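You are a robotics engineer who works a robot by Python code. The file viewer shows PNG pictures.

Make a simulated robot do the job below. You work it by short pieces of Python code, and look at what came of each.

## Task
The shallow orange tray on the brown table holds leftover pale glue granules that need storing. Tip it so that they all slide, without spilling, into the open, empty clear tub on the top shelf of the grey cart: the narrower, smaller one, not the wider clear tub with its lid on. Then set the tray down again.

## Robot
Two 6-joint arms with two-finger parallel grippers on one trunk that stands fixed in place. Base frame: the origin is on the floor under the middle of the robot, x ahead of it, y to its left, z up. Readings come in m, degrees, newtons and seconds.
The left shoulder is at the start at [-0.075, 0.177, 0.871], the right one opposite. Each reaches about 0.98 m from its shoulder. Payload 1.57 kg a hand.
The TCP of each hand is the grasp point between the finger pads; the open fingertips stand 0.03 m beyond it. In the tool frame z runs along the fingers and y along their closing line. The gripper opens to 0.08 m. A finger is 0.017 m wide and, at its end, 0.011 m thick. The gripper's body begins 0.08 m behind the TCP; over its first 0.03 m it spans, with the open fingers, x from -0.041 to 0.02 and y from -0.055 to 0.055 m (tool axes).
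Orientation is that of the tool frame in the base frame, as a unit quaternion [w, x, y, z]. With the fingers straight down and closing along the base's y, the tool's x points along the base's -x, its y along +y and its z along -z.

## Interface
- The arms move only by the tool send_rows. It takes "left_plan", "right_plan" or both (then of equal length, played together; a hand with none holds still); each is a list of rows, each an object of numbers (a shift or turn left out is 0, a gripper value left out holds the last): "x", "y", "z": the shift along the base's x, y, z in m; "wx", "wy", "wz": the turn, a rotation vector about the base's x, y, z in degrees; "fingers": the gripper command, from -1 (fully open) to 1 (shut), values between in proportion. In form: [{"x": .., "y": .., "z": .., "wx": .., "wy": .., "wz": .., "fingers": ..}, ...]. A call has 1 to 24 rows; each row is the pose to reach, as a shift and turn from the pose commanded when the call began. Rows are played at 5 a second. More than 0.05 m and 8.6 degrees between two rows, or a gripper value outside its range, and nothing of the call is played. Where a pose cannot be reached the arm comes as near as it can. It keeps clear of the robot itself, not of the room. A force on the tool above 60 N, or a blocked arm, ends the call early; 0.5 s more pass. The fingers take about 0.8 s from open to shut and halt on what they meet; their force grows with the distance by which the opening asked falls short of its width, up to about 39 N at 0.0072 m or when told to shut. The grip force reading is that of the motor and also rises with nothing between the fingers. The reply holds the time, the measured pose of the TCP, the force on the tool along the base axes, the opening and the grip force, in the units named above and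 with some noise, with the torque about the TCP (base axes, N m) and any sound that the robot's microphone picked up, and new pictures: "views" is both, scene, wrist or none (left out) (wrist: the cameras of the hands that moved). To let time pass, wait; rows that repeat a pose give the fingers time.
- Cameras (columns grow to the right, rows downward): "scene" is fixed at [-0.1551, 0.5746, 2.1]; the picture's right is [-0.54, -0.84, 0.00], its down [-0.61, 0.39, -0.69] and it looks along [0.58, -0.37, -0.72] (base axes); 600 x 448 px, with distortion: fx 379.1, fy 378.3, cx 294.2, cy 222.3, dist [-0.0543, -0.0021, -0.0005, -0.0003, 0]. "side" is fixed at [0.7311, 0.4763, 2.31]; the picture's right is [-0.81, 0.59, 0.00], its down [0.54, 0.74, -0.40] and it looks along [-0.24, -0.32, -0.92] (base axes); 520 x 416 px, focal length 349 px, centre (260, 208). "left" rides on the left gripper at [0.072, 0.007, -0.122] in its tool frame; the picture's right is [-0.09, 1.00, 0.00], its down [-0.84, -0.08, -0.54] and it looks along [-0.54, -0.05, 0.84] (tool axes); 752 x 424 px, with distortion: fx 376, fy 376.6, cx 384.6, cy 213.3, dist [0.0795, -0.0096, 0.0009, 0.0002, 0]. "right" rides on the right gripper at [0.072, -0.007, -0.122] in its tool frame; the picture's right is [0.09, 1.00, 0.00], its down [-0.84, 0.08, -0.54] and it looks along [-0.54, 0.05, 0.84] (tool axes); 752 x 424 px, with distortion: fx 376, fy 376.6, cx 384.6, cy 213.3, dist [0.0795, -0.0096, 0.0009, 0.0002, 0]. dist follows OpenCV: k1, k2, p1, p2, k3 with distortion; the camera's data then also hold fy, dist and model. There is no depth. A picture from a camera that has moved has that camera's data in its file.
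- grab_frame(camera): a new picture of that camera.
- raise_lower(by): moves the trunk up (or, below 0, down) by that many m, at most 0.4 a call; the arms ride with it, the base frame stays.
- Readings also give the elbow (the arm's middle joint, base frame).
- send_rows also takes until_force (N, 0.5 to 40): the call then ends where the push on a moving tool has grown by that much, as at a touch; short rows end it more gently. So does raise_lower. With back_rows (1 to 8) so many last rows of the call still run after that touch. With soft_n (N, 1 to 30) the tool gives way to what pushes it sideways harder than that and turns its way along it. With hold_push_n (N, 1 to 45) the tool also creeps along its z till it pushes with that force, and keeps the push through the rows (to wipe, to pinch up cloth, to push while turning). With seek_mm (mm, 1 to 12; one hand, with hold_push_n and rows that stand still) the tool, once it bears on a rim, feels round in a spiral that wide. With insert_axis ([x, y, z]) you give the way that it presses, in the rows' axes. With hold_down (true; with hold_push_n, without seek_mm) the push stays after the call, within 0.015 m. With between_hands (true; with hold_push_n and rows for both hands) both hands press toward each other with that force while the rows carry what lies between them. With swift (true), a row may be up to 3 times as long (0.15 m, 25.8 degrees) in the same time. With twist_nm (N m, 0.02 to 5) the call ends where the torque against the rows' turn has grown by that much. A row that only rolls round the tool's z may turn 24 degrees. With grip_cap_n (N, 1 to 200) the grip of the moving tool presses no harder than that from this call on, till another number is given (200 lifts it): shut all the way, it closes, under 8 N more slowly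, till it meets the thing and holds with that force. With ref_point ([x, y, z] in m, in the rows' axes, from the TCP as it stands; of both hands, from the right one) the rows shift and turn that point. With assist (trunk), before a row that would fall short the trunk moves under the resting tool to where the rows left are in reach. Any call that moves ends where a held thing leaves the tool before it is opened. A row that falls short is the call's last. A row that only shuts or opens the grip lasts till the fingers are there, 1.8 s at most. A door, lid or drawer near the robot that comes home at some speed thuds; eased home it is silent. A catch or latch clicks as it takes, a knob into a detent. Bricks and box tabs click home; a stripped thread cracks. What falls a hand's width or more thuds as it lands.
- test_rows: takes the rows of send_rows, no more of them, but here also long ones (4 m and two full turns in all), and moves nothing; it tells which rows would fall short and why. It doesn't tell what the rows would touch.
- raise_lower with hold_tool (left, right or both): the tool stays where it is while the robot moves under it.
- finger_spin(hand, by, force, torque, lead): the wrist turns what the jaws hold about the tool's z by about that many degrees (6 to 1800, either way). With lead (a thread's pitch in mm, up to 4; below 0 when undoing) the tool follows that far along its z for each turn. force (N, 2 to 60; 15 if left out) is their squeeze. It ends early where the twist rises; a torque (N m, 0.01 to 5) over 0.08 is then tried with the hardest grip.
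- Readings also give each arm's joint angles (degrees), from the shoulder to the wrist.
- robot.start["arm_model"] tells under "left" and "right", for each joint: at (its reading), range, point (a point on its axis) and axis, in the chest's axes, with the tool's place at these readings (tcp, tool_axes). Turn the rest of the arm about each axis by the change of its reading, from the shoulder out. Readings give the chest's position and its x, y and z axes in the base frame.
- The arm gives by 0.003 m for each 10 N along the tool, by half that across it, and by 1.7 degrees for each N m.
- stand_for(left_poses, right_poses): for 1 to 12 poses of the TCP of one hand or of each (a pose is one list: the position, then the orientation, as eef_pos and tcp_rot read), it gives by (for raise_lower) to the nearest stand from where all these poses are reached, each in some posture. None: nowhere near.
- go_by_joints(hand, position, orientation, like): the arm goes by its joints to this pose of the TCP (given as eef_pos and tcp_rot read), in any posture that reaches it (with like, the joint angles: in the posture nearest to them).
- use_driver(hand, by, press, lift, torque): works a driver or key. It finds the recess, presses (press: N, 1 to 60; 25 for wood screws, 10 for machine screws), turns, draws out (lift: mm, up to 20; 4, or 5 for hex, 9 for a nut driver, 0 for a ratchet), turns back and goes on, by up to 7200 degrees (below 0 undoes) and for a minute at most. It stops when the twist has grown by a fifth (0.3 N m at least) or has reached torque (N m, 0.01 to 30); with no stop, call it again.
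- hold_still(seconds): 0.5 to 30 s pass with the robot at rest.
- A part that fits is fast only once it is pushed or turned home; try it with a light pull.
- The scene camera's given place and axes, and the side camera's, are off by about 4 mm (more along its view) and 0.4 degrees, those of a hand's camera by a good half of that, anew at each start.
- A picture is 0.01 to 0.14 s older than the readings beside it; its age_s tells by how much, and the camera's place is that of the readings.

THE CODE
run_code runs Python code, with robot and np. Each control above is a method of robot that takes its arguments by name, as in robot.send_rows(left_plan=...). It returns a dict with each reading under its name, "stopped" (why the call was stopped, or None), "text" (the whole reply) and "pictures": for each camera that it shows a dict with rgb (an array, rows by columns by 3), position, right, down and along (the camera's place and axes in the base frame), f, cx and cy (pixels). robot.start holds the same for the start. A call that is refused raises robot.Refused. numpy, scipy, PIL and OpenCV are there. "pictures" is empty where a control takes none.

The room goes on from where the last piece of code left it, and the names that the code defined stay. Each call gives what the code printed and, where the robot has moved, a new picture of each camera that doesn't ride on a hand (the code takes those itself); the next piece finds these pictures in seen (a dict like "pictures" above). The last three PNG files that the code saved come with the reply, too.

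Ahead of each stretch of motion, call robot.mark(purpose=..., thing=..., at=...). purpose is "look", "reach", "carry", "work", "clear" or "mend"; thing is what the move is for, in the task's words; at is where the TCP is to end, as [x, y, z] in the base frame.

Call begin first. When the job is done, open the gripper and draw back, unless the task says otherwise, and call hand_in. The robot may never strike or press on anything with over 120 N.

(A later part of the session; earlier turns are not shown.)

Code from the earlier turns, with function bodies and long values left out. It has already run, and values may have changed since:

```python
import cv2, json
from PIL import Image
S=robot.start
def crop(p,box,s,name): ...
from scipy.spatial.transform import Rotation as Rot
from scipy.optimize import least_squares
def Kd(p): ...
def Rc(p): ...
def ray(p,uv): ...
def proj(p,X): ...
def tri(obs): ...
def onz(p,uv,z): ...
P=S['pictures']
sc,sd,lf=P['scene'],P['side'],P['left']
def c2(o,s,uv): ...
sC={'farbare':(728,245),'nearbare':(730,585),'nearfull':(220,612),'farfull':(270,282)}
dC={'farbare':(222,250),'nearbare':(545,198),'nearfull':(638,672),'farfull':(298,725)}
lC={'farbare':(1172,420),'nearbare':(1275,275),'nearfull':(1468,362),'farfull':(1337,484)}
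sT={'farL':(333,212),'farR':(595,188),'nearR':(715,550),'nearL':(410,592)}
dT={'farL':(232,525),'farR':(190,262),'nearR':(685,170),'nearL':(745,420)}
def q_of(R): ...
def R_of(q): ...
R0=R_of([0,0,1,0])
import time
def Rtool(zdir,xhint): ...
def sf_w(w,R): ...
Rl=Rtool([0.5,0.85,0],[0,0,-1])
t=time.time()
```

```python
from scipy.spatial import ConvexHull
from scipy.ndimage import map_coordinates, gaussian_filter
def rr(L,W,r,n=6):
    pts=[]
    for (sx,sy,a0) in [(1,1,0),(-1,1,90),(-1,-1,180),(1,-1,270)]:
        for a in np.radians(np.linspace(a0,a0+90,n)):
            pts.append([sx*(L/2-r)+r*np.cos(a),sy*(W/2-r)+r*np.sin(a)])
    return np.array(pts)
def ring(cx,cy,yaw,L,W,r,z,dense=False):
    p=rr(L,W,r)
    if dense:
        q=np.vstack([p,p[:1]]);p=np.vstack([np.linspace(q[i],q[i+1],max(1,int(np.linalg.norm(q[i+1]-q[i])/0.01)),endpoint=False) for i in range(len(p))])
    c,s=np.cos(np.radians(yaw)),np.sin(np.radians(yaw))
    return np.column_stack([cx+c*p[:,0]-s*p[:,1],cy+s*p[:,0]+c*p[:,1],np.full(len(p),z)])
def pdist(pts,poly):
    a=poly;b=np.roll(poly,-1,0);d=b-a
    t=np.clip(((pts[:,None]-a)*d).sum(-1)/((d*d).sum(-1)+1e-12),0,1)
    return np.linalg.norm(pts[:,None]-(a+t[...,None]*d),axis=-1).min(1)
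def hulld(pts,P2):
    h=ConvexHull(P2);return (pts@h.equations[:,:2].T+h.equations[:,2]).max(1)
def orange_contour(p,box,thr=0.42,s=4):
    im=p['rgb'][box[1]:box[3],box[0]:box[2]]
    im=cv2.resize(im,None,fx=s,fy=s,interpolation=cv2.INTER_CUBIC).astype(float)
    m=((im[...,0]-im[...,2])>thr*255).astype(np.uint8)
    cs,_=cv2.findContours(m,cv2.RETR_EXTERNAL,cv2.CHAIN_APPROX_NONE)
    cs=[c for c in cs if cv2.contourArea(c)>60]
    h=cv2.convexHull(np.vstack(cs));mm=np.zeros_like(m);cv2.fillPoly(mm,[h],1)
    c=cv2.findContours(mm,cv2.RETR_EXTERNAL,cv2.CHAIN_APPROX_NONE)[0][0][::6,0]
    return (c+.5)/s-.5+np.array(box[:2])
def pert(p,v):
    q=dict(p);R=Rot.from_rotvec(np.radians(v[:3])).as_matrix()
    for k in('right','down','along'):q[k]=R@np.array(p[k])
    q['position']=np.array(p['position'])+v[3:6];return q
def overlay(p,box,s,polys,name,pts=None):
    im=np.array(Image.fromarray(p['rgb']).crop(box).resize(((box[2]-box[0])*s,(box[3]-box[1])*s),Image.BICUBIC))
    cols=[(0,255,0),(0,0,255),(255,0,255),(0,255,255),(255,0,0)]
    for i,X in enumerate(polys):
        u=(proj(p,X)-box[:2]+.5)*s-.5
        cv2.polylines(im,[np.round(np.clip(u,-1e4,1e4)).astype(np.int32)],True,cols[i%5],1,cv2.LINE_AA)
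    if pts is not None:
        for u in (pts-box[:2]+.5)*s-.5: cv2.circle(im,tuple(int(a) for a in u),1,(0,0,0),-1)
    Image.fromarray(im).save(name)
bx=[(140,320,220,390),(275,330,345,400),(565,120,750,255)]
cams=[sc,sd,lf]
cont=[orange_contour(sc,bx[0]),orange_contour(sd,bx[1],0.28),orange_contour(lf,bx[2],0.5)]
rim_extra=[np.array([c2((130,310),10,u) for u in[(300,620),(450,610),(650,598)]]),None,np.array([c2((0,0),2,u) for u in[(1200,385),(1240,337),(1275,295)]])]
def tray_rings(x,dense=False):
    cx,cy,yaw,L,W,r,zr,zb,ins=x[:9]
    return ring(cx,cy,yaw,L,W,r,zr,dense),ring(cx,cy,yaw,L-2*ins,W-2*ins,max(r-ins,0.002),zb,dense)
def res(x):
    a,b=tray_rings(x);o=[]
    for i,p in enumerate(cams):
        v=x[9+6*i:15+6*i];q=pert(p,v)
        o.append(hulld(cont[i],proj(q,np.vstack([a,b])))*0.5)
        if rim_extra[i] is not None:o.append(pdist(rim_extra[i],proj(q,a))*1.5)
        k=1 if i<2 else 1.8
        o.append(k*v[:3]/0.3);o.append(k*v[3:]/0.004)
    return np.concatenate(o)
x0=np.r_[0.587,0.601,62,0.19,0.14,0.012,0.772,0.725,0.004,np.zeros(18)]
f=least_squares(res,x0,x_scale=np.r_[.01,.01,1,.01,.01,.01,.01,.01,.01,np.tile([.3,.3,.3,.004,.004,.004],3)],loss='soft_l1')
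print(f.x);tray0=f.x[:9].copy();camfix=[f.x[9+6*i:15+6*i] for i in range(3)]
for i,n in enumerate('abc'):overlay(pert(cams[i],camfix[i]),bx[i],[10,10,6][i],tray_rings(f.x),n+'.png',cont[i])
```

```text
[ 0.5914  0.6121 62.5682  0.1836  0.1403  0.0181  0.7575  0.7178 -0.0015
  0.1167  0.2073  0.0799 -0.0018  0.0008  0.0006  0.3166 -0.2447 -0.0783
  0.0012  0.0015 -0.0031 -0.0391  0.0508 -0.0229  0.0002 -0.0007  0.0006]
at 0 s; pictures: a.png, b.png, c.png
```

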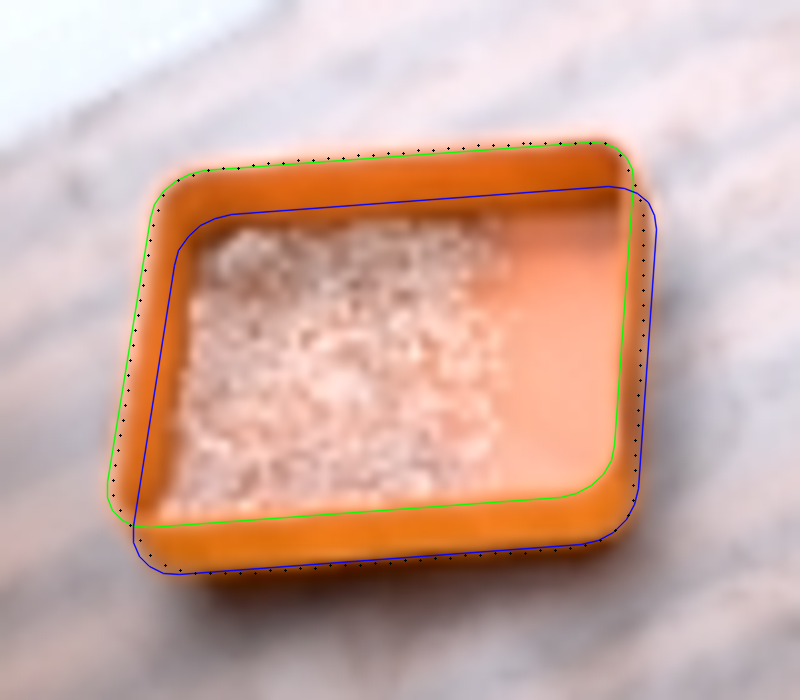

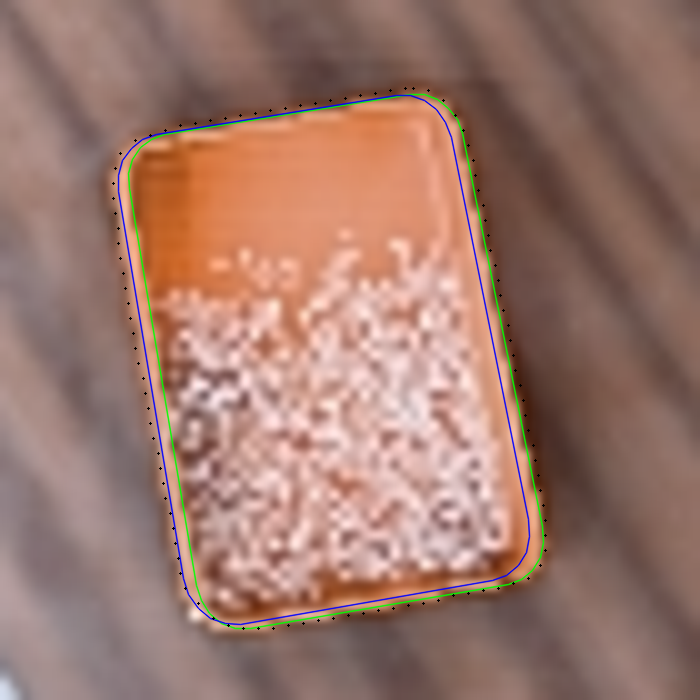

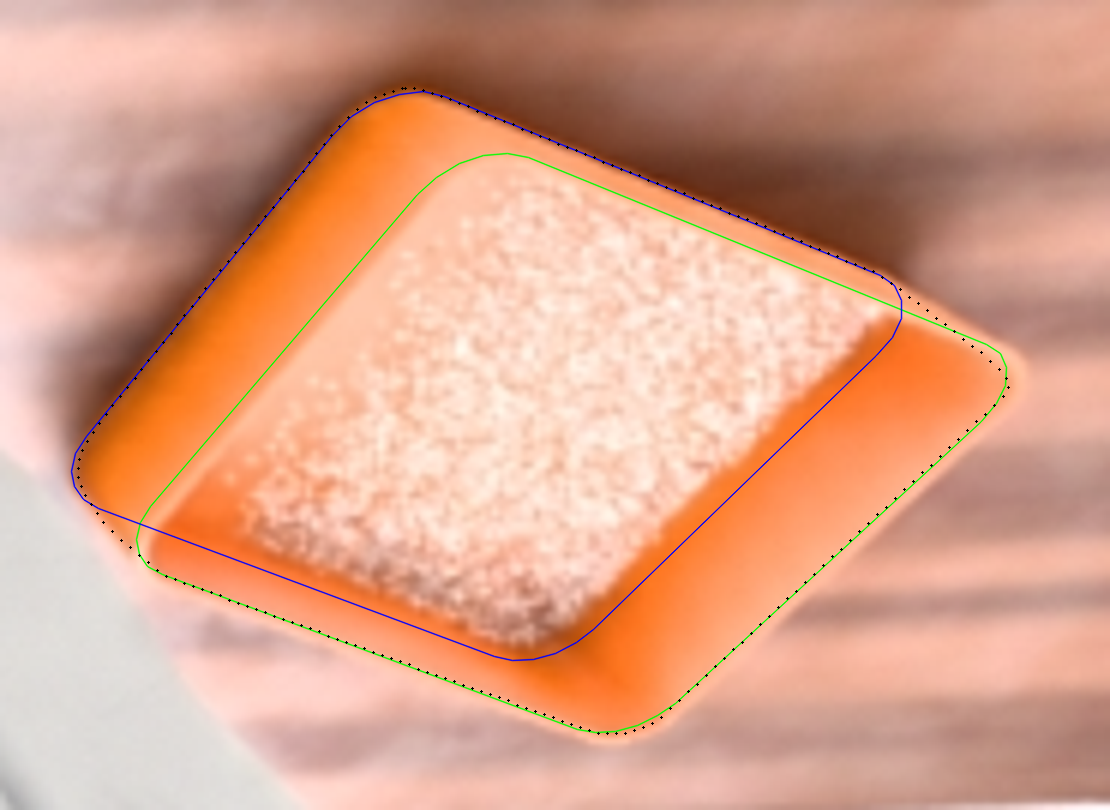

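```python
scC,sdC,lfC=[pert(cams[i],camfix[i]) for i in range(3)]
# top of rim (middle of the lip), picked by hand
tS=np.array([c2((230,130),6,u) for u in[(400,196),(470,188),(540,183),(630,270),(670,380),(700,460),(520,575),(600,562),(335,310),(358,410),(385,510),(335,220),(588,195),(440,578)]])
tD=np.array([c2((160,140),6,u) for u in[(300,232),(450,200),(600,170),(713,240),(735,320),(650,442),(500,478),(350,512),(190,350),(205,440),(195,262),(680,175),(738,400),(235,515)]])
for nm,(A,B) in {'raw':(sc,sd),'cor':(scC,sdC)}.items():
    def rs(x):
        a=ring(*x[:7]);dv=x[7:]
        return np.r_[pdist(tS,proj(A,a)+dv),pdist(tD,proj(B,a)),dv*0.5]
    g=least_squares(rs,[0.52,0.068,-23,0.28,0.16,0.03,1.357,0,0],x_scale=[.01,.01,1,.01,.01,.01,.01,1,1]);print(nm,g.x,np.abs(g.fun).max())
tub=g.x[:7].copy()
for n,a,b in [('blue near-left',(470,530),(520,318)),('blue far-left',(268,392),(228,470)),('lidtub near-left',(420,705),(568,412)),('lidtub far-left',(215,505),(280,580))]:
    print(n,tri([(scC,c2((280,20),4,a)),(sdC,c2((100,30),4,b))]))
print('cart far corner',tri([(scC,c2((230,130),6,(72,258))),(sdC,c2((160,140),6,(72,885)))]))
print('cart near corner',onz(sdC,c2((160,140),6,(822,395)),1.255),onz(sdC,c2((160,140),6,(500,20)),1.255))
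print('tub floor corner',tri([(scC,c2((230,130),6,(565,348))),(sdC,c2((160,140),6,(255,365)))]))
for u in [(200,265),(171,285),(92,322),(155,291),(168,318),(102,351),(82,347),(112,432),(30,292)]:print(u,onz(scC,u,0.73))
# robot fingertips as a check of the fixed cameras
tips=np.array([[0.2758,-0.1761+0.045,1.1508],[0.2758,-0.1761-0.045,1.1508]]);tips2=np.array([[0.2874,0.1761+0.045,1.1773],[0.2874,0.1761-0.045,1.1773]])
overlay(scC,(270,140,450,320),6,[ring(*tub),tips,tips2],'a.png');overlay(sdC,(175,110,345,250),6,[ring(*tub),tips,tips2],'b.png')
```

```text
raw [  0.5192   0.0638 -22.8098   0.2757   0.1555   0.0327   1.3561  -2.0312
  -0.8958] 1.0156028572245648
cor [  0.5227   0.0684 -22.7187   0.2769   0.1564   0.0331   1.3444  -0.207
  -1.8645] 0.948708762053711
blue near-left (array([ 0.4094, -0.1198,  1.4833]), [array([-1.1,  0.9]), array([-0.4, -1.3])])
blue far-left (array([ 0.6469, -0.1371,  1.4677]), [array([ 0.1, -0. ]), array([0. , 0.2])])
lidtub near-left (array([ 0.3874, -0.0946,  1.3591]), [array([ 2.1, -1.5]), array([0.7, 2.2])])
lidtub far-left (array([ 0.6535, -0.0986,  1.3707]), [array([ 0.1, -0. ]), array([0. , 0.1])])
cart far corner (array([0.8322, 0.1631, 1.25  ]), [array([-0. ,  0.1]), array([-0., -0.])])
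cart near corner [0.364  0.1754 1.255 ] [ 0.3675 -0.128   1.255 ]
tub floor corner (array([ 0.6046, -0.0276,  1.2541]), [array([-1. ,  0.7]), array([-0.5, -1.1])])
(200, 265) [0.9477 0.3732 0.73  ]
(171, 285) [0.9141 0.5234 0.73  ]
(92, 322) [0.9137 0.8627 0.73  ]
(155, 291) [0.9214 0.5931 0.73  ]
(168, 318) [0.7665 0.5909 0.73  ]
(102, 351) [0.7651 0.8588 0.73  ]
(82, 347) [0.823  0.9224 0.73  ]
(112, 432) [0.4548 0.9049 0.73  ]
(30, 292) [1.2096 1.0668 0.73  ]
at 0 s; pictures: a.png, b.png
```

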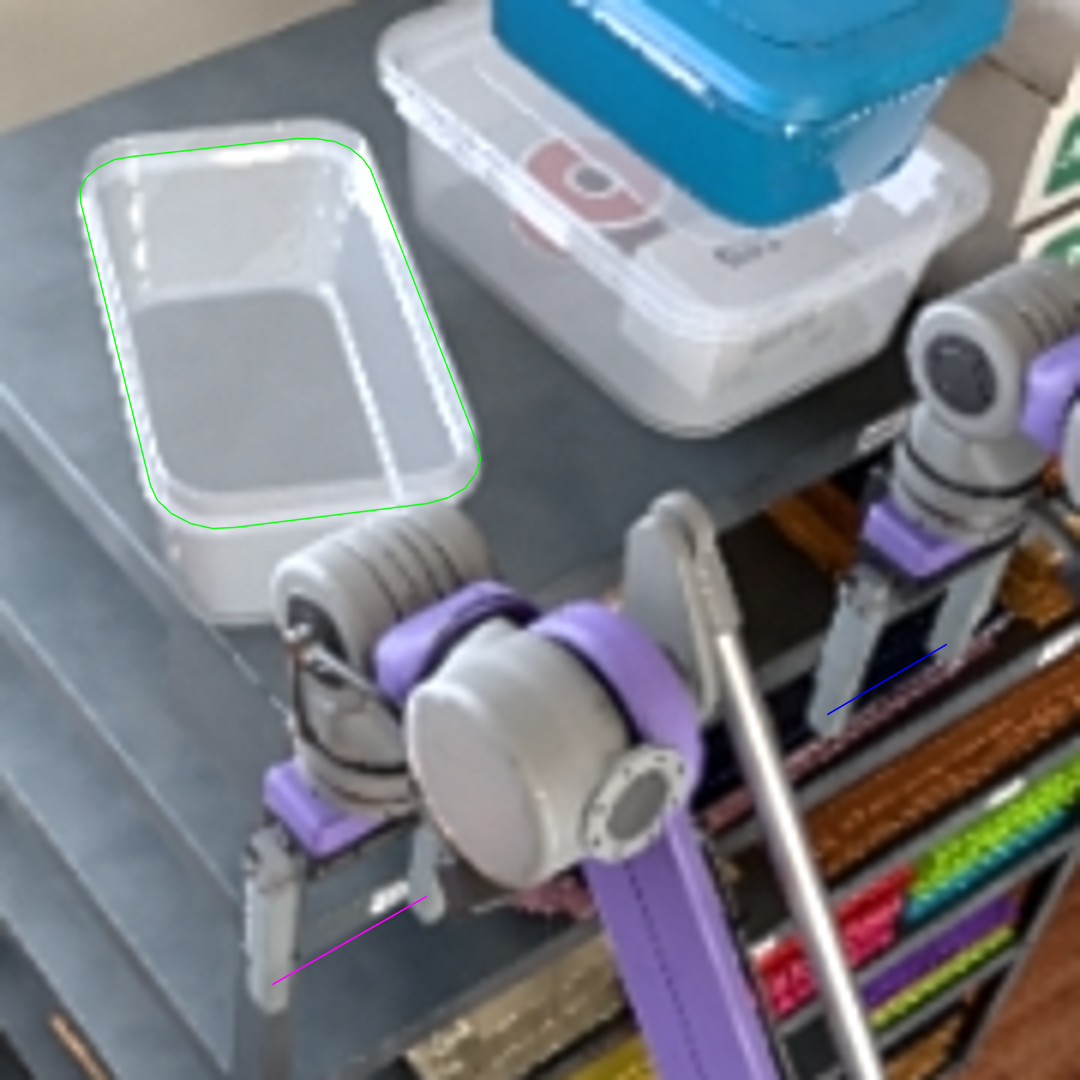

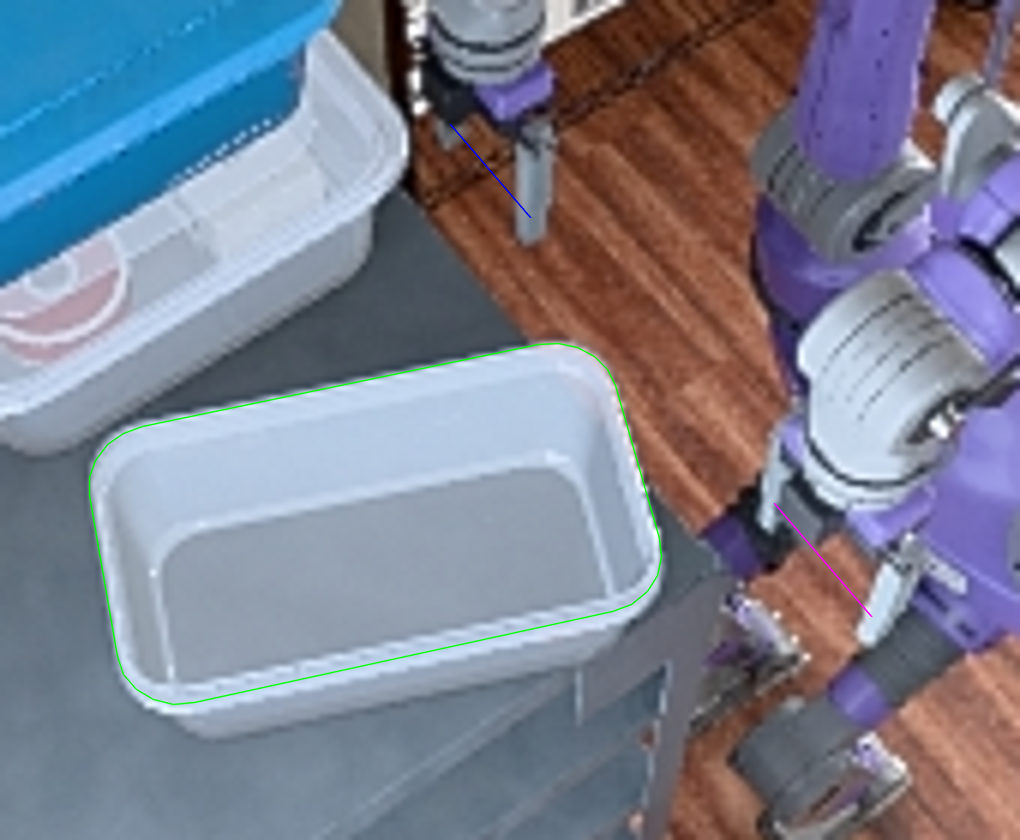

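```python
tipW=np.vstack([tips,tips2])
tipS=np.array([c2((270,140),6,u) for u in[(828,736),(945,668),(268,1010),(428,921)]])-[0,2.0]
tipD=np.array([c2((175,110),6,u) for u in[(530,245),(447,149),(868,643),(768,528)]])-[0,2.0]
pts_multi=[ [(0,c2((230,130),6,(72,258))),(1,c2((160,140),6,(72,885)))],
 [(0,(214,244)),(1,(167,361))],
 [(0,c2((230,130),6,(565,348))),(1,c2((160,140),6,(255,365)))],
 [(0,c2((280,20),4,(462,192))),(1,c2((100,30),4,(12,200)))],
]
def res2(x):
    a,b=tray_rings(x);o=[];Q=[]
    for i,p in enumerate(cams):
        v=x[9+6*i:15+6*i];q=pert(p,v);Q.append(q)
        o.append((hulld(cont[i],proj(q,np.vstack([a,b])))+x[34+i])*0.3)
        if rim_extra[i] is not None:o.append(pdist(rim_extra[i],proj(q,a))*1.0)
        k=1 if i<2 else 1.8
        o.append(k*v[:3]/0.3);o.append(k*v[3:]/0.004)
    t=ring(*x[27:34])
    o+= [pdist(tS,proj(Q[0],t)),pdist(tD,proj(Q[1],t)),(proj(Q[0],tipW)-tipS).ravel(),(proj(Q[1],tipW)-tipD).ravel(),x[34:37]/0.7]
    for ob in pts_multi:
        X,_=tri([(Q[i],u) for i,u in ob]);o+=[proj(Q[i],X)[0]-u for i,u in ob]
    return np.concatenate(o)
x0=np.r_[f.x,tub,0,0,0]
f2=least_squares(res2,x0,x_scale=np.r_[.01,.01,1,.01,.01,.01,.01,.01,.01,np.tile([.3,.3,.3,.004,.004,.004],3),.01,.01,1,.01,.01,.01,.01,1,1,1],loss='soft_l1')
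print('tray',f2.x[:9]);print('tub',f2.x[27:34]);print(f2.x[9:27].reshape(3,6),f2.x[34:])
tray0=f2.x[:9].copy();tub=f2.x[27:34].copy();camfix=[f2.x[9+6*i:15+6*i] for i in range(3)]
scC,sdC,lfC=[pert(cams[i],camfix[i]) for i in range(3)]
for ob in pts_multi: print(tri([([scC,sdC][i],u) for i,u in ob]))
print(proj(scC,tipW)-tipS,proj(sdC,tipW)-tipD)
print('cart near corner',onz(sdC,c2((160,140),6,(822,395)),1.255),onz(sdC,c2((160,140),6,(500,20)),1.255))
print('table corner',tri([(scC,(297,370)),(sdC,(305,262.5)),(lfC,(441,37))]))
```

```text
tray [ 0.5858  0.6056 62.5586  0.1807  0.1384  0.0174  0.7704  0.73   -0.0008]
tub [  0.5208   0.0697 -22.6957   0.2741   0.1548   0.0322   1.3592]
[[-0.0873  0.2538  0.1498  0.0024 -0.0013 -0.0001]
 [ 0.1354 -0.0374 -0.0136  0.0002  0.0017  0.0001]
 [ 0.0347 -0.0495 -0.0236  0.0011  0.0003  0.0008]] [ 0.0089 -0.6042  0.2499]
(array([0.8275, 0.162 , 1.2575]), [array([ 0.2, -0.1]), array([0.1, 0.2])])
(array([1.049 , 0.2551, 0.7093]), [array([ 0.4, -0.2]), array([0.2, 0.5])])
(array([ 0.6013, -0.0272,  1.2636]), [array([-0.6,  0.4]), array([-0.3, -0.7])])
(array([ 0.6673, -0.3354,  1.5809]), [array([ 0.1, -0.1]), array([0. , 0.2])])
[[-0.4576  0.1362]
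 [-0.075  -0.2579]
 [ 0.1195 -0.4866]
 [-0.8252 -0.294 ]] [[-0.3255 -0.3466]
 [ 0.2355  0.1847]
 [-0.142  -0.3226]
 [ 0.4574  0.1065]]
cart near corner [0.3575 0.1702 1.255 ] [ 0.3611 -0.1353  1.255 ]
table corner (array([0.314 , 0.2602, 0.7151]), [array([-0.8,  0.9]), array([-0.3, -0.9]), array([0.1, 1.5])])
at 0 s; pictures: none, as the robot has not moved
```

```python
from scipy.spatial.transform import Slerp
def Rx(a):return Rot.from_euler('x',a,degrees=True).as_matrix()
def Ry(a):return Rot.from_euler('y',a,degrees=True).as_matrix()
def Rz(a):return Rot.from_euler('z',a,degrees=True).as_matrix()
T0=np.column_stack([[0,0,-1],[0,1,0],[1,0,0]])
def ik(p,R,ch):
    C,Rch=ch
    w=Rch.T@(p-0.22*R[:,2]-C)-[0.03,0.1766,0]
    q1=np.degrees(np.arctan2(w[1],w[0]));r=np.hypot(w[0],w[1])-0.1;z=w[2];d=np.hypot(r,z);a,b=0.3432,0.3168
    ph=np.degrees(np.arctan2(r,z))
    A=np.degrees(np.arccos(np.clip((a*a+d*d-b*b)/(2*a*d),-1,1)));B=np.degrees(np.arccos(np.clip((b*b+d*d-a*a)/(2*b*d),-1,1)))
    M=Rz(q1).T@Rch.T@R;t=M[:,2]
    q6=np.degrees(np.arccos(t[0]));q5=np.degrees(np.arctan2(-t[1],-t[2]))
    N=(Rx(-q5)@Ry(q6)@T0).T@M;q7=-np.degrees(np.arctan2(N[1,0],N[0,0]))
    return np.array([q1,ph-A,ph+B,q5,q6,q7]),d
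def chest(r):return np.array(r['chest position']),np.array(r['chest axes']).T
ch0=chest(S);print(ik(np.array(S['left_eef_pos']),R0,ch0))
chT=(ch0[0]+[0,0,0.176],Ry(9))
ALPHA=50
def grasp_in_tray(L,H,al=None):
    al=np.radians(ALPHA if al is None else al)
    # tray frame: x=u (to the full end), y=-v, z up, origin at middle of the underside
    R=Rtool([0,-np.sin(al),-np.cos(al)],[0,0,-1])
    return np.array([-L/2+0.0015,0.008,H-0.006]),R
L,W,H=0.182,0.139,0.04
gp,gR=grasp_in_tray(L,H)
Rt=Rz(tray0[2]);pt=np.array([tray0[0],tray0[1],0.727])
Gp,GR=pt+Rt@gp,Rt@gR
print('grasp',Gp,ik(Gp,GR,ch0),ik(Gp,GR,chT))
def pour_tray(th,s,z,vv=0):
    # low underside edge of the full end at s across the tub, height z
    Ryaw=Rz(tub[2]+90);R=Ryaw@Ry(th)
    e=np.array([tub[0],tub[1],z])+Ryaw@[s,-vv,0]
    return e-R@[L/2,0,0],R
for th,s,z in [(0,0.35,1.39),(0,0.2,1.39),(3,0.08,1.39),(10,0.04,1.38),(20,0.03,1.36),(30,0.02,1.345),(45,0.01,1.33),(60,-0.005,1.32),(90,-0.03,1.325),(120,-0.04,1.345),(140,-0.04,1.36)]:
    p,R=pour_tray(th,s,z);p,R=p+R@gp,R@gR
    q,d=ik(p,R,chT);print(th,p,p-0.22*R[:,2],q.round(0),round(d,3))
```

```text
(array([-0.351 , -2.1241, 29.8264, -0.0707, 78.6153,  0.3581]), np.float64(0.63455292234047))
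grasp [0.5374 0.5298 0.761 ] (array([ 43.8886,  42.3952, 114.3018,  58.3461,  70.9122, -84.615 ]), np.float64(0.5344920942043889)) (array([ 41.8982,  65.0971, 132.7935,  55.822 ,  70.1903, -81.912 ]), np.float64(0.5483378917324995))
0 [0.5789 0.2291 1.424 ] [0.4234 0.2942 1.5654] [ 16.  29.  29.  44.  47. -58.] 0.674
0 [0.521  0.0908 1.424 ] [0.3655 0.1558 1.5654] [ -4.   8.  41.  25.  35. -34.] 0.634
3 [ 0.4755 -0.0181  1.4334] [0.3228 0.0538 1.5746] [-22.   5.  40.   1.  32.  -2.] 0.628
10 [ 0.4626 -0.0489  1.4448] [0.3166 0.0388 1.5841] [-25.   6.  38.   5.  32.   1.] 0.635
20 [ 0.4641 -0.0453  1.4537] [0.3273 0.0643 1.5866] [-20.   7.  36.  24.  33. -10.] 0.639
30 [ 0.4674 -0.0373  1.4647] [0.3392 0.0929 1.5872] [-15.   9.  35.  41.  38. -18.] 0.642
45 [ 0.4773 -0.0136  1.4817] [0.3604 0.1437 1.5817] [ -6.  11.  35.  61.  48. -25.] 0.645
60 [0.4881 0.0121 1.4933] [0.3798 0.1901 1.564 ] [  2.  11.  39.  74.  59. -23.] 0.64
90 [0.515  0.0765 1.5055] [0.4141 0.2719 1.5055] [13. 12. 52. 94. 76. -9.] 0.619
120 [0.5442 0.1463 1.4843] [0.436  0.3243 1.4136] [ 18.  12.  70. 114.  81.  11.] 0.576
140 [0.5598 0.1836 1.45  ] [0.4394 0.3325 1.3416] [ 19.  12.  84. 126.  77.  25.] 0.536
at 0 s; pictures: none, as the robot has not moved
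```

```python
cmd=[np.array(S['left_eef_pos']),R_of(S['left_tcp_rot'])]
def rows_of(poses,fing=None):
    rows=[]
    for i,(p,R) in enumerate(poses):
        d=p-cmd[0];w=np.degrees(Rot.from_matrix(R@cmd[1].T).as_rotvec())
        r=dict(x=d[0],y=d[1],z=d[2],wx=w[0],wy=w[1],wz=w[2]);r={k:float(v) for k,v in r.items()}
        if fing is not None:
            fv=fing[i] if np.ndim(fing) else fing
            if fv is not None:r['fingers']=float(fv)
        rows.append(r)
    return rows
def steps(poses):
    ps=[tuple(cmd)]+list(poses)
    return max(np.linalg.norm(b[0]-a[0]) for a,b in zip(ps,ps[1:])),max(np.degrees(Rot.from_matrix(b[1]@a[1].T).magnitude()) for a,b in zip(ps,ps[1:]))
def play(poses,fing=None,**kw):
    global last
    r=robot.send_rows(left_plan=rows_of(poses,fing),**kw);last=r
    mp,mR=np.array(r['left_eef_pos']),R_of(r['left_tcp_rot'])
    if r['stopped']: cmd[0],cmd[1]=mp,mR
    else: cmd[0],cmd[1]=poses[-1][0].copy(),poses[-1][1].copy()
    print('stopped',r['stopped'],'err',mp-poses[-1][0],np.degrees(Rot.from_matrix(mR@poses[-1][1].T).as_rotvec()))
    return r
def ease(n,ramp=0.3):
    t=np.linspace(0,1,1001);v=np.minimum(1,np.minimum(t,1-t)/ramp);v=0.5-0.5*np.cos(np.pi*v);s=np.cumsum(v);s/=s[-1]
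    return np.interp(np.arange(1,n+1)/n,t,s)
def bez(P,Ra,Rb,n,ramp=0.3):
    from math import comb
    P=np.array(P,float);k=len(P)-1;t=np.linspace(0,1,400)
    C=sum(comb(k,i)*((1-t)**(k-i)*t**i)[:,None]*P[i] for i in range(k+1))
    l=np.r_[0,np.cumsum(np.linalg.norm(np.diff(C,axis=0),axis=1))];l/=l[-1]
    sl=Slerp([0,1],Rot.from_matrix([Ra,Rb]))
    return [(np.array([np.interp(s,l,C[:,j]) for j in range(3)]),sl(min(s,1)).as_matrix()) for s in ease(n,ramp)]
pre=Gp+Rt@[0,0.07,0.07]
path=bez([cmd[0],[0.26,0.36,1.15],[0.36,0.59,0.97],pre],cmd[1],GR,20,0.25)
print(steps(path))
for p,R in path: print(p,(p-0.22*R[:,2]),ik(p,R,ch0)[0].round(0))
print(robot.test_rows(left_plan=rows_of(path))['text'])
```

```text
(np.float64(0.04134522674742551), np.float64(3.780472908670564))
[0.2872 0.1774 1.2069] [0.2872 0.1775 1.4269] [-0. -2. 30.  0. 79. -0.]
[0.2861 0.1857 1.2042] [0.2834 0.1865 1.4242] [ 2. -4. 31.  1. 78. -3.]
[0.2841 0.2053 1.1973] [0.2752 0.2077 1.4171] [ 7. -6. 33.  2. 76. -9.]
[0.2828 0.2356 1.1852] [0.264  0.2408 1.4043] [ 16.  -9.  37.   6.  75. -19.]
[0.2839 0.272  1.1684] [0.2532 0.2808 1.3861] [ 25. -12.  42.  11.  74. -31.]
[0.2876 0.3084 1.1493] [0.2448 0.3214 1.3647] [ 34. -13.  48.  16.  73. -42.]
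[0.2936 0.3436 1.1284] [0.2391 0.361  1.3408] [ 41. -12.  54.  21.  74. -52.]
[0.3018 0.3774 1.1061] [0.2358 0.3995 1.3148] [ 46. -11.  60.  25.  75. -59.]
[0.312  0.4097 1.0823] [0.2349 0.4368 1.2866] [ 50.  -8.  66.  30.  76. -65.]
[0.3241 0.4402 1.0572] [0.2364 0.4726 1.2563] [ 52.  -5.  72.  34.  77. -70.]
[0.338  0.4687 1.0307] [0.2401 0.5067 1.224 ] [ 54.  -1.  78.  38.  77. -74.]
[0.3539 0.4949 1.0029] [0.2464 0.5385 1.1898] [ 55.   4.  84.  41.  78. -78.]
[0.3717 0.5182 0.9737] [0.2551 0.5677 1.1536] [ 56.   9.  89.  45.  79. -80.]
[0.3915 0.5378 0.9432] [0.2664 0.5934 1.1154] [ 55.  15.  94.  48.  79. -83.]
[0.4134 0.5529 0.9116] [0.2804 0.6147 1.0756] [ 55.  21.  99.  51.  79. -85.]
[0.4364 0.562  0.8802] [0.2964 0.6299 1.0358] [ 54.  26. 103.  55.  78. -86.]
[0.4562 0.5644 0.8546] [0.3111 0.6373 1.003 ] [ 53.  31. 106.  57.  78. -87.]
[0.469  0.5634 0.8386] [0.3209 0.6395 0.9823] [ 52.  33. 108.  59.  77. -88.]
[0.4745 0.5623 0.832 ] [0.3251 0.6398 0.9737] [ 51.  34. 109.  59.  77. -88.]
[0.4753 0.5621 0.831 ] [0.3257 0.6398 0.9724] [ 51.  34. 109.  59.  77. -89.]
every row is in reach
at 0 s; pictures: scene, side
```

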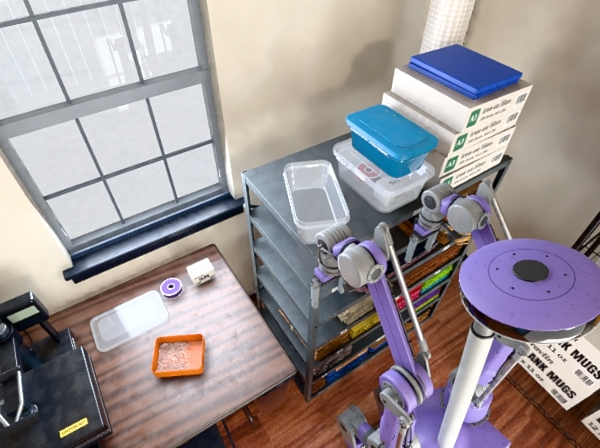

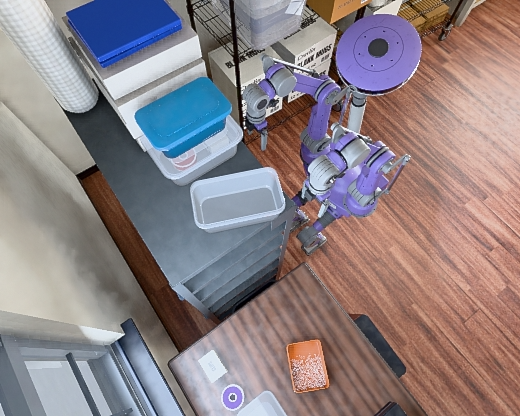

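```python
path=bez([cmd[0],[0.285,0.36,1.15],[0.42,0.57,0.98],pre],cmd[1],GR,20,0.25)
print(steps(path),robot.test_rows(left_plan=rows_of(path))['text'])
robot.mark(purpose="reach",thing="shallow orange tray",at=[float(v) for v in Gp])
r=play(path,np.interp(np.arange(20),[4,12],[-1,0.1]),views="wrist")
print(r['text'])
w1=robot.grab_frame(camera='left')['pictures']['left']
overlay(w1,(0,0,752,424),2,tray_rings(tray0,True),'c.png')
```

```text
(np.float64(0.04030194300002356), np.float64(3.780472908670564)) every row is in reach
stopped None err [-0.0001  0.0005  0.0025] [-0.239  -0.0111  0.0088]
time_s: 4.3
left_eef_pos: [0.4752, 0.5626, 0.8335]
left_tcp_rot: [0.411, 0.214, 0.88, -0.102]
left_force: [0.2, 0.4, -0.3]
left_wrist_torque: [-0.02, 0.01, -0.02]
left_opening: 0.0362
left_grasp_force: 0.0
left_joint angles: [51.3, 34.7, 0.0, 108.9, 59.7, 77.3, -88.4]
left_elbow: [0.102, 0.329, 1.1198]
right_eef_pos: [0.2759, -0.176, 1.1808]
right_tcp_rot: [0.0, 0.0, 1.0, 0.0]
right_force: [0.5, 1.3, 0.1]
right_wrist_torque: [-0.02, -0.01, 0.02]
right_opening: 0.0803
right_grasp_force: 0.1
right_joint angles: [0.0, -9.1, 0.0, 37.8, 0.0, 78.6, 0.0]
right_elbow: [-0.0625, -0.1791, 1.215]
left joints allow a turn about the tool's z of: [80.0, -260.0]
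trunk travel left (down, up): [-0.152, 0.176]
chest position: [-0.104, 0.0011, 0.8759]
chest axes: [[0.9803, 0.0, -0.1975], [0.0, 1.0, -0.0001], [0.1975, 0.0001, 0.9803]]
at 4 s; pictures: scene, side, c.png
```

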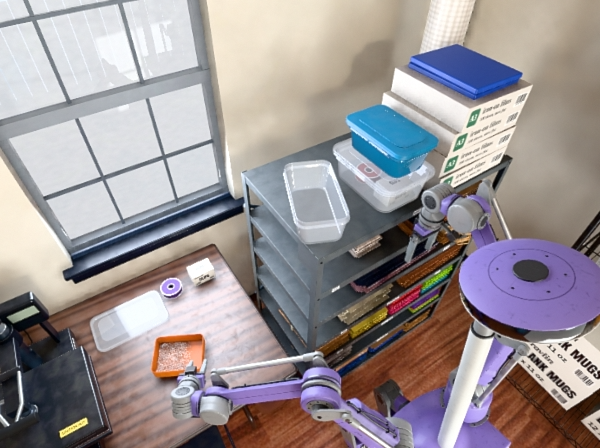

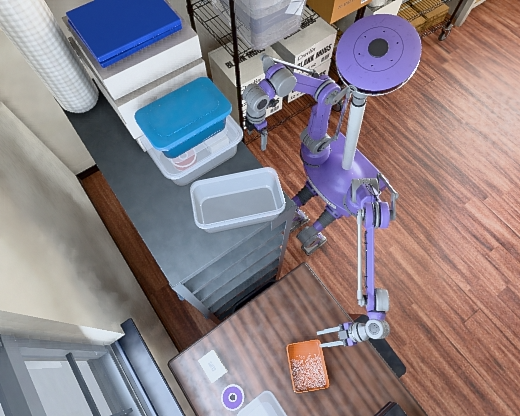

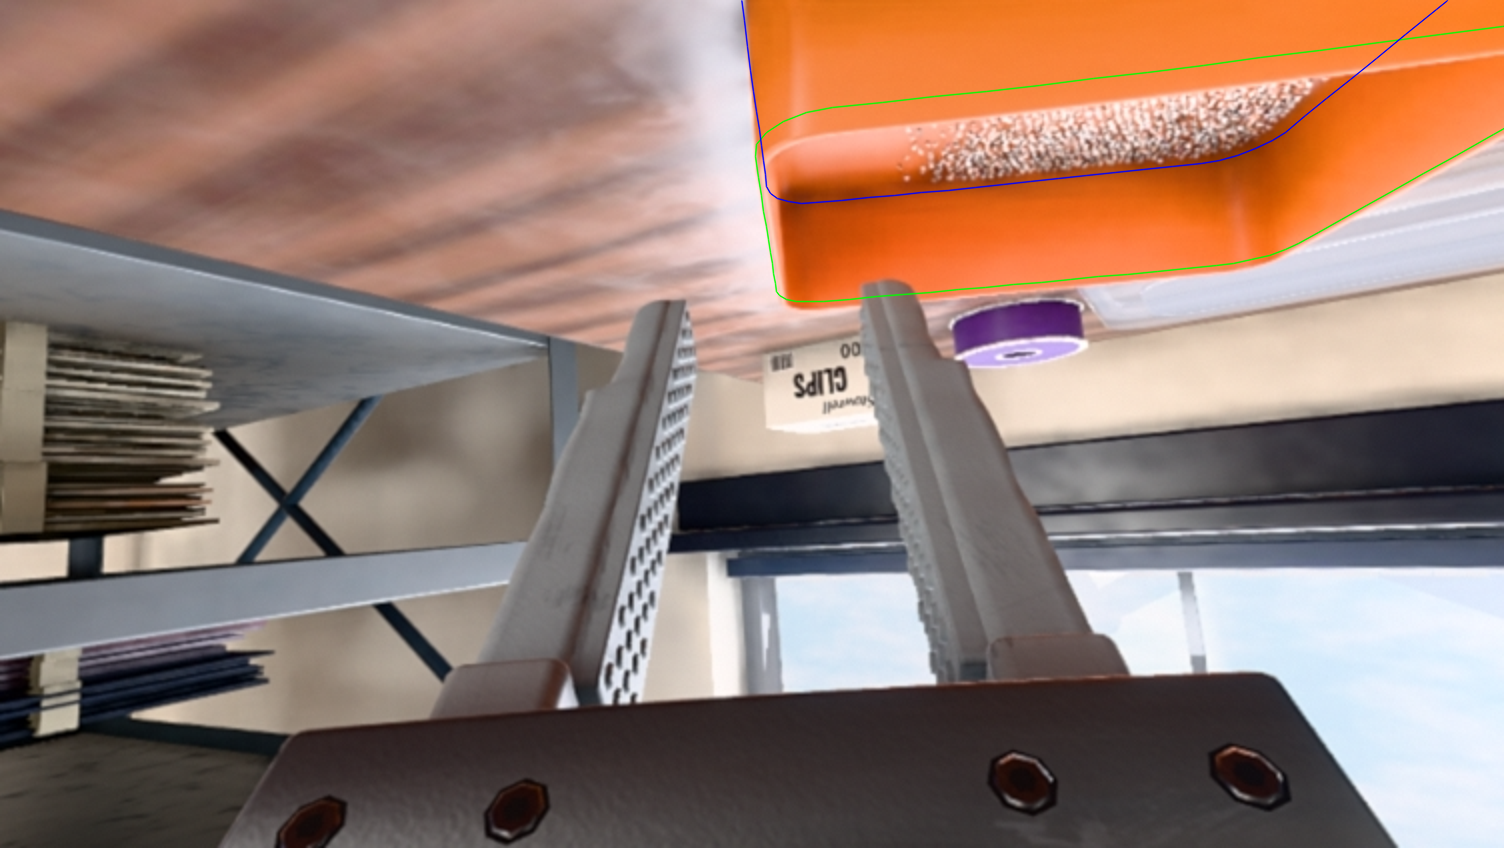

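```python
crop(w1,(352,0,552,170),6,'a.png');crop(w1,(552,0,752,170),6,'b.png')
crop(seen['side'],(280,290,410,400),8,'c.png')
print({k:v for k,v in w1.items() if k!='rgb'})
```

```text
{'position': array([0.3539, 0.6323, 0.8545]), 'right': array([0.5093, 0.8579, 0.0681]), 'down': array([ 0.073 , -0.122 ,  0.9898]), 'along': array([ 0.8574, -0.4993, -0.1247]), 'f': 376.0, 'cx': 384.6, 'cy': 213.3, 'fy': 376.6, 'dist': array([ 0.0795, -0.0096,  0.0009,  0.0002,  0.    ]), 'model': 'radial', 'age_s': 0.047}
at 4 s; pictures: a.png, b.png, c.png
```

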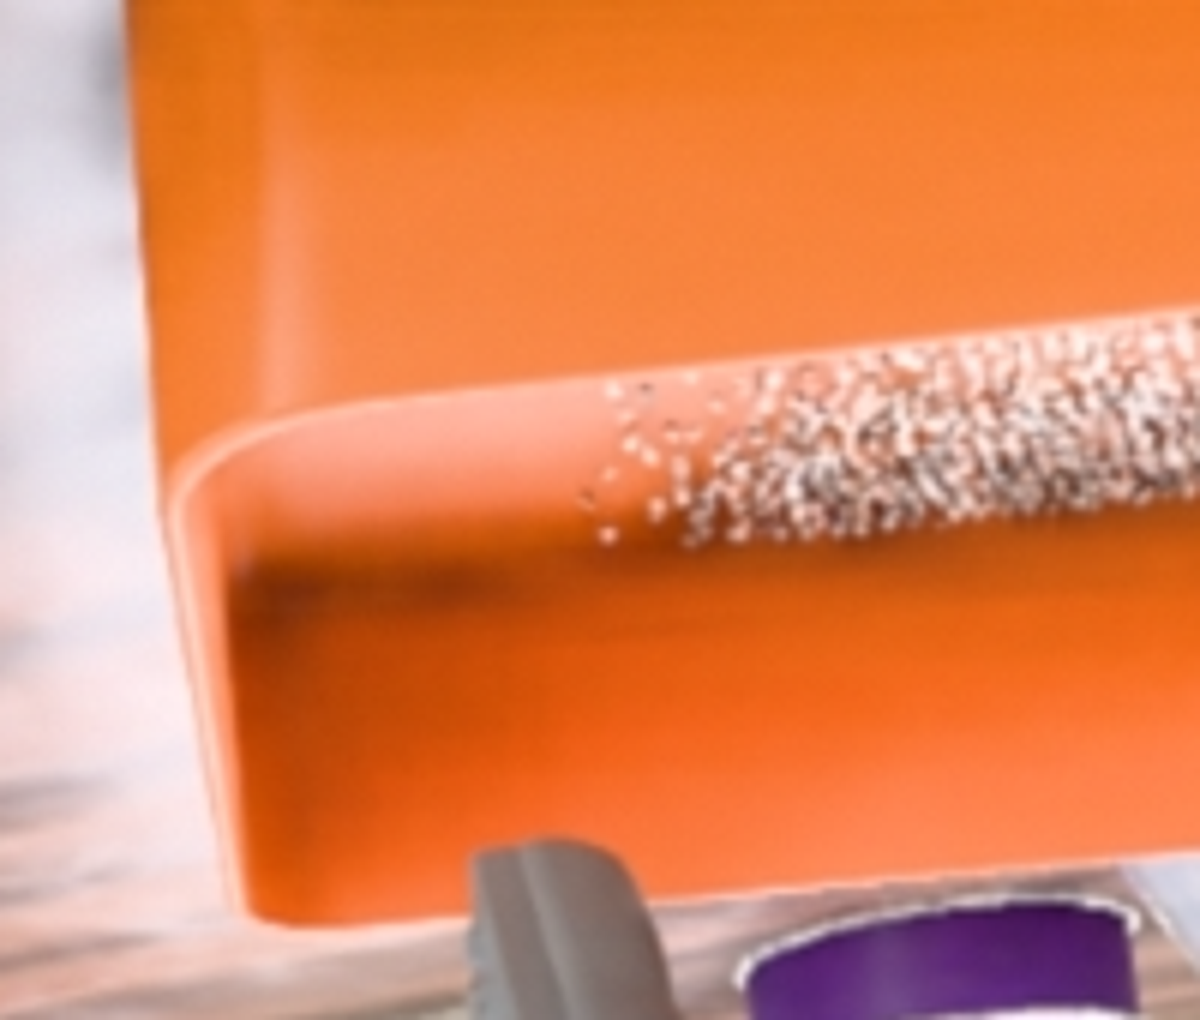

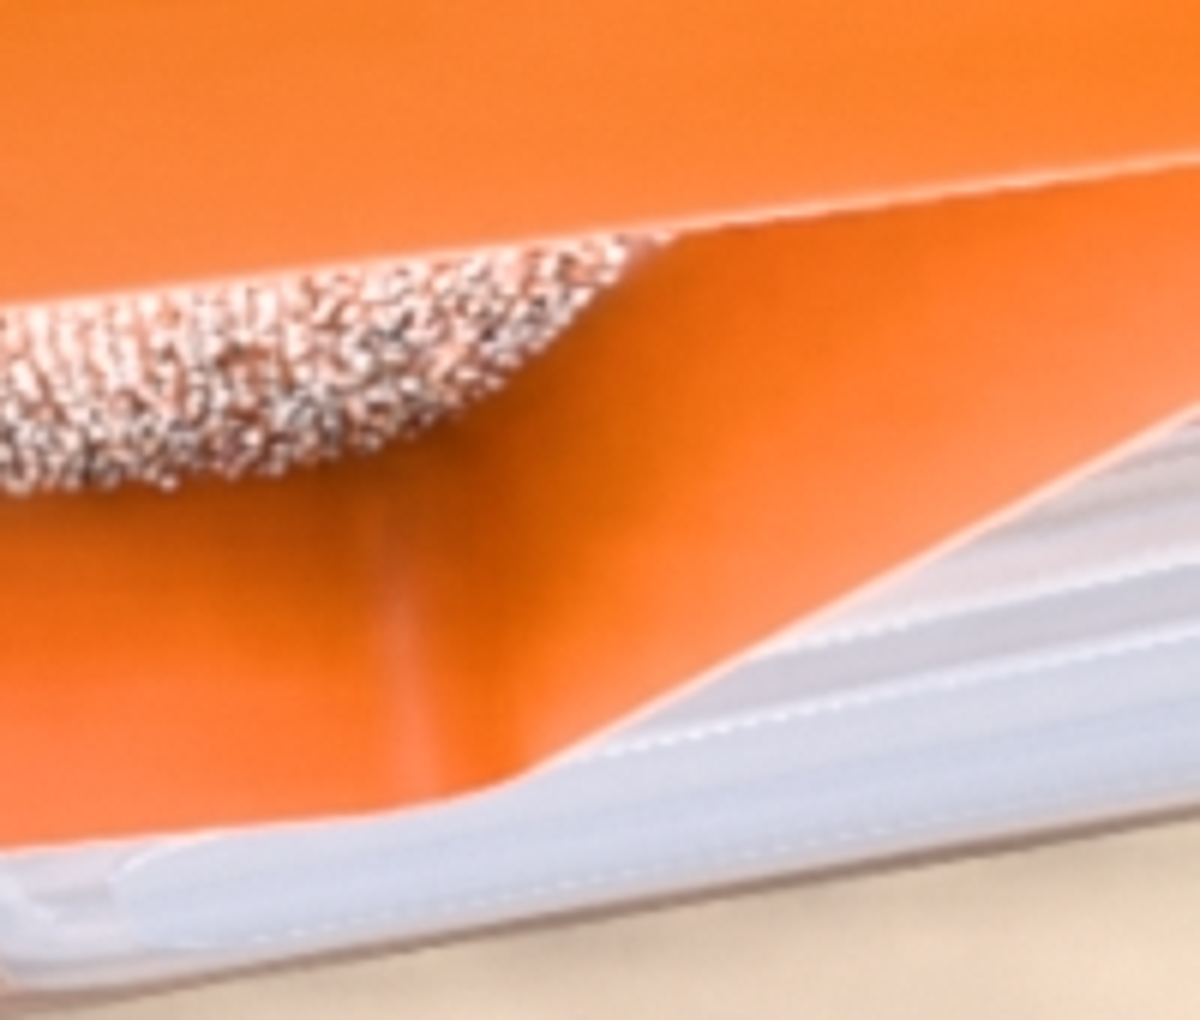

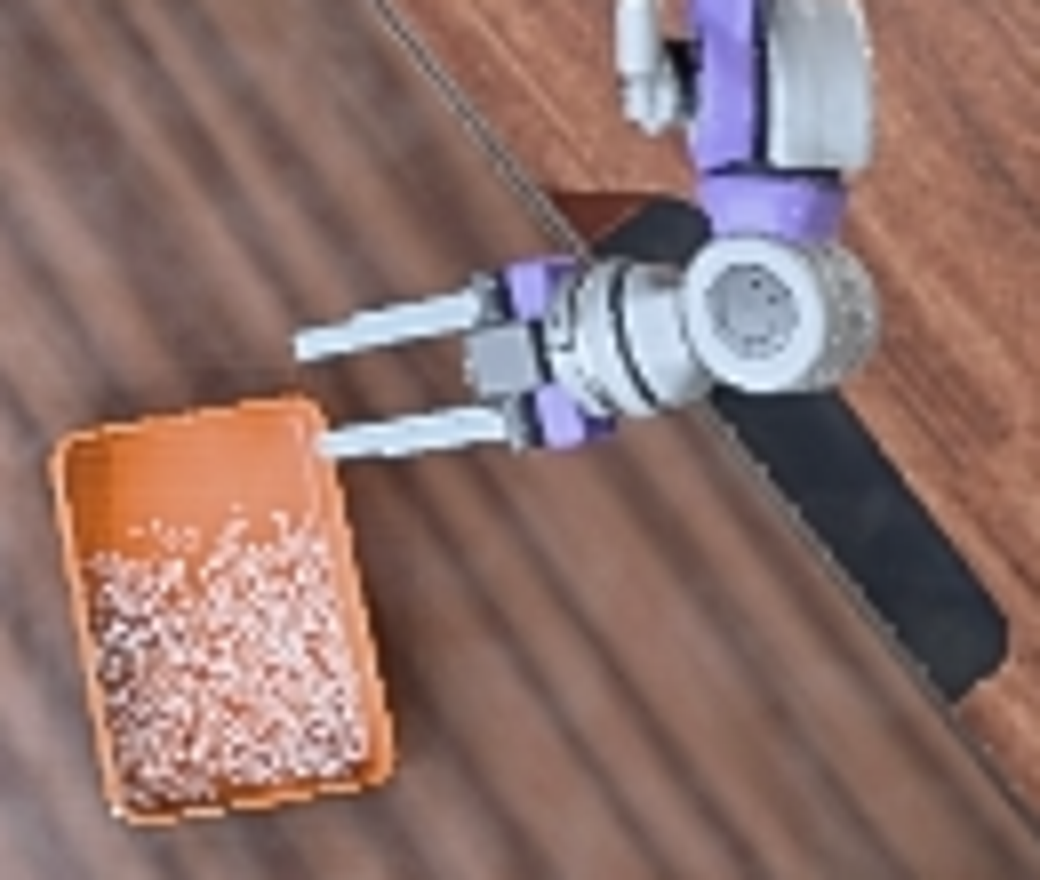

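```python
rimW=np.array([c2((352,0),6,u) for u in[(1100,318),(800,352),(500,387),(330,408),(230,440),(178,490),(170,540),(195,700),(225,870),(250,918),(320,928),(430,920),(750,893),(1100,860)]]+[c2((552,0),6,u) for u in[(300,268),(700,218),(1100,167),(150,842),(380,812),(480,792),(600,745),(850,610),(1150,440)]])
silW=np.array([c2((352,0),6,u) for u in[(124,20),(135,200),(155,420)]])
def pertc(p,v):
    Rm=Rc(p).T;return pert(p,np.r_[Rm@v[:3],Rm@v[3:6]])
tp=np.array(r['left_eef_pos']);tR=R_of(r['left_tcp_rot'])
tipW2=np.array([tp+tR@[0,s*0.0236,0.03] for s in(-1,1)]);tipD2=np.array([c2((280,290),8,u) for u in[(297,348),(318,447)]])+[1.0,0]
def res3(x):
    a,b=tray_rings(x);o=[];Q=[]
    for i,p in enumerate(cams):
        v=x[9+6*i:15+6*i];q=pert(p,v) if i<2 else pertc(p,v);Q.append(q)
        o.append((hulld(cont[i],proj(q,np.vstack([a,b])))+x[34+i])*0.3)
        if rim_extra[i] is not None:o.append(pdist(rim_extra[i],proj(q,a))*1.0)
        k=1 if i<2 else 1.8
        o.append(k*v[:3]/0.3);o.append(k*v[3:]/0.004)
    qw=pertc(w1,x[21:27])
    o+=[pdist(rimW,proj(qw,tray_rings(x,True)[0])),hulld(silW,proj(qw,np.vstack([a,b])))]
    t=ring(*x[27:34])
    o+= [pdist(tS,proj(Q[0],t)),pdist(tD,proj(Q[1],t)),(proj(Q[0],tipW)-tipS).ravel(),(proj(Q[1],tipW)-tipD).ravel(),(proj(Q[1],tipW2)-tipD2).ravel(),x[34:37]/0.7]
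    for ob in pts_multi:
        X,_=tri([(Q[i],u) for i,u in ob]);o+=[proj(Q[i],X)[0]-u for i,u in ob]
    return np.concatenate(o)
x0=f2.x.copy();x0[21:27]=0
f3=least_squares(res3,x0,x_scale=np.r_[.01,.01,1,.01,.01,.01,.01,.01,.01,np.tile([.3,.3,.3,.004,.004,.004],3),.01,.01,1,.01,.01,.01,.01,1,1,1],loss='soft_l1')
print('tray',f3.x[:9]);print('tub',f3.x[27:34]);print(f3.x[9:27].reshape(3,6),f3.x[34:])
print('sd',np.sqrt(np.diag(np.linalg.inv(f3.jac.T@f3.jac)))[:9])
qw=pertc(w1,f3.x[21:27])
fin=[np.array([tp+tR@[a,s*0.0181,z] for a,z in[(-.0085,.03),(.0085,.03),(.0085,0),(-.0085,0)]]) for s in(-1,1)]
overlay(qw,(252,0,752,250),3,list(tray_rings(f3.x,True))+fin,'c.png')
```

```text
tray [ 0.5868  0.6045 62.8524  0.1799  0.1377  0.0166  0.7758  0.7342 -0.0008]
tub [  0.5209   0.069  -22.8082   0.2741   0.1546   0.0321   1.3599]
[[-0.0507  0.1221  0.0129  0.0024 -0.0012 -0.0012]
 [ 0.0914 -0.0679 -0.0659 -0.0001  0.0013 -0.0001]
 [-0.3534  0.1089  0.0618 -0.0013  0.0012 -0.0026]] [ 0.0289 -0.6096  0.2041]
sd [0.002  0.0019 0.3189 0.002  0.0017 0.0014 0.0021 0.0032 0.0006]
at 4 s; pictures: c.png
```

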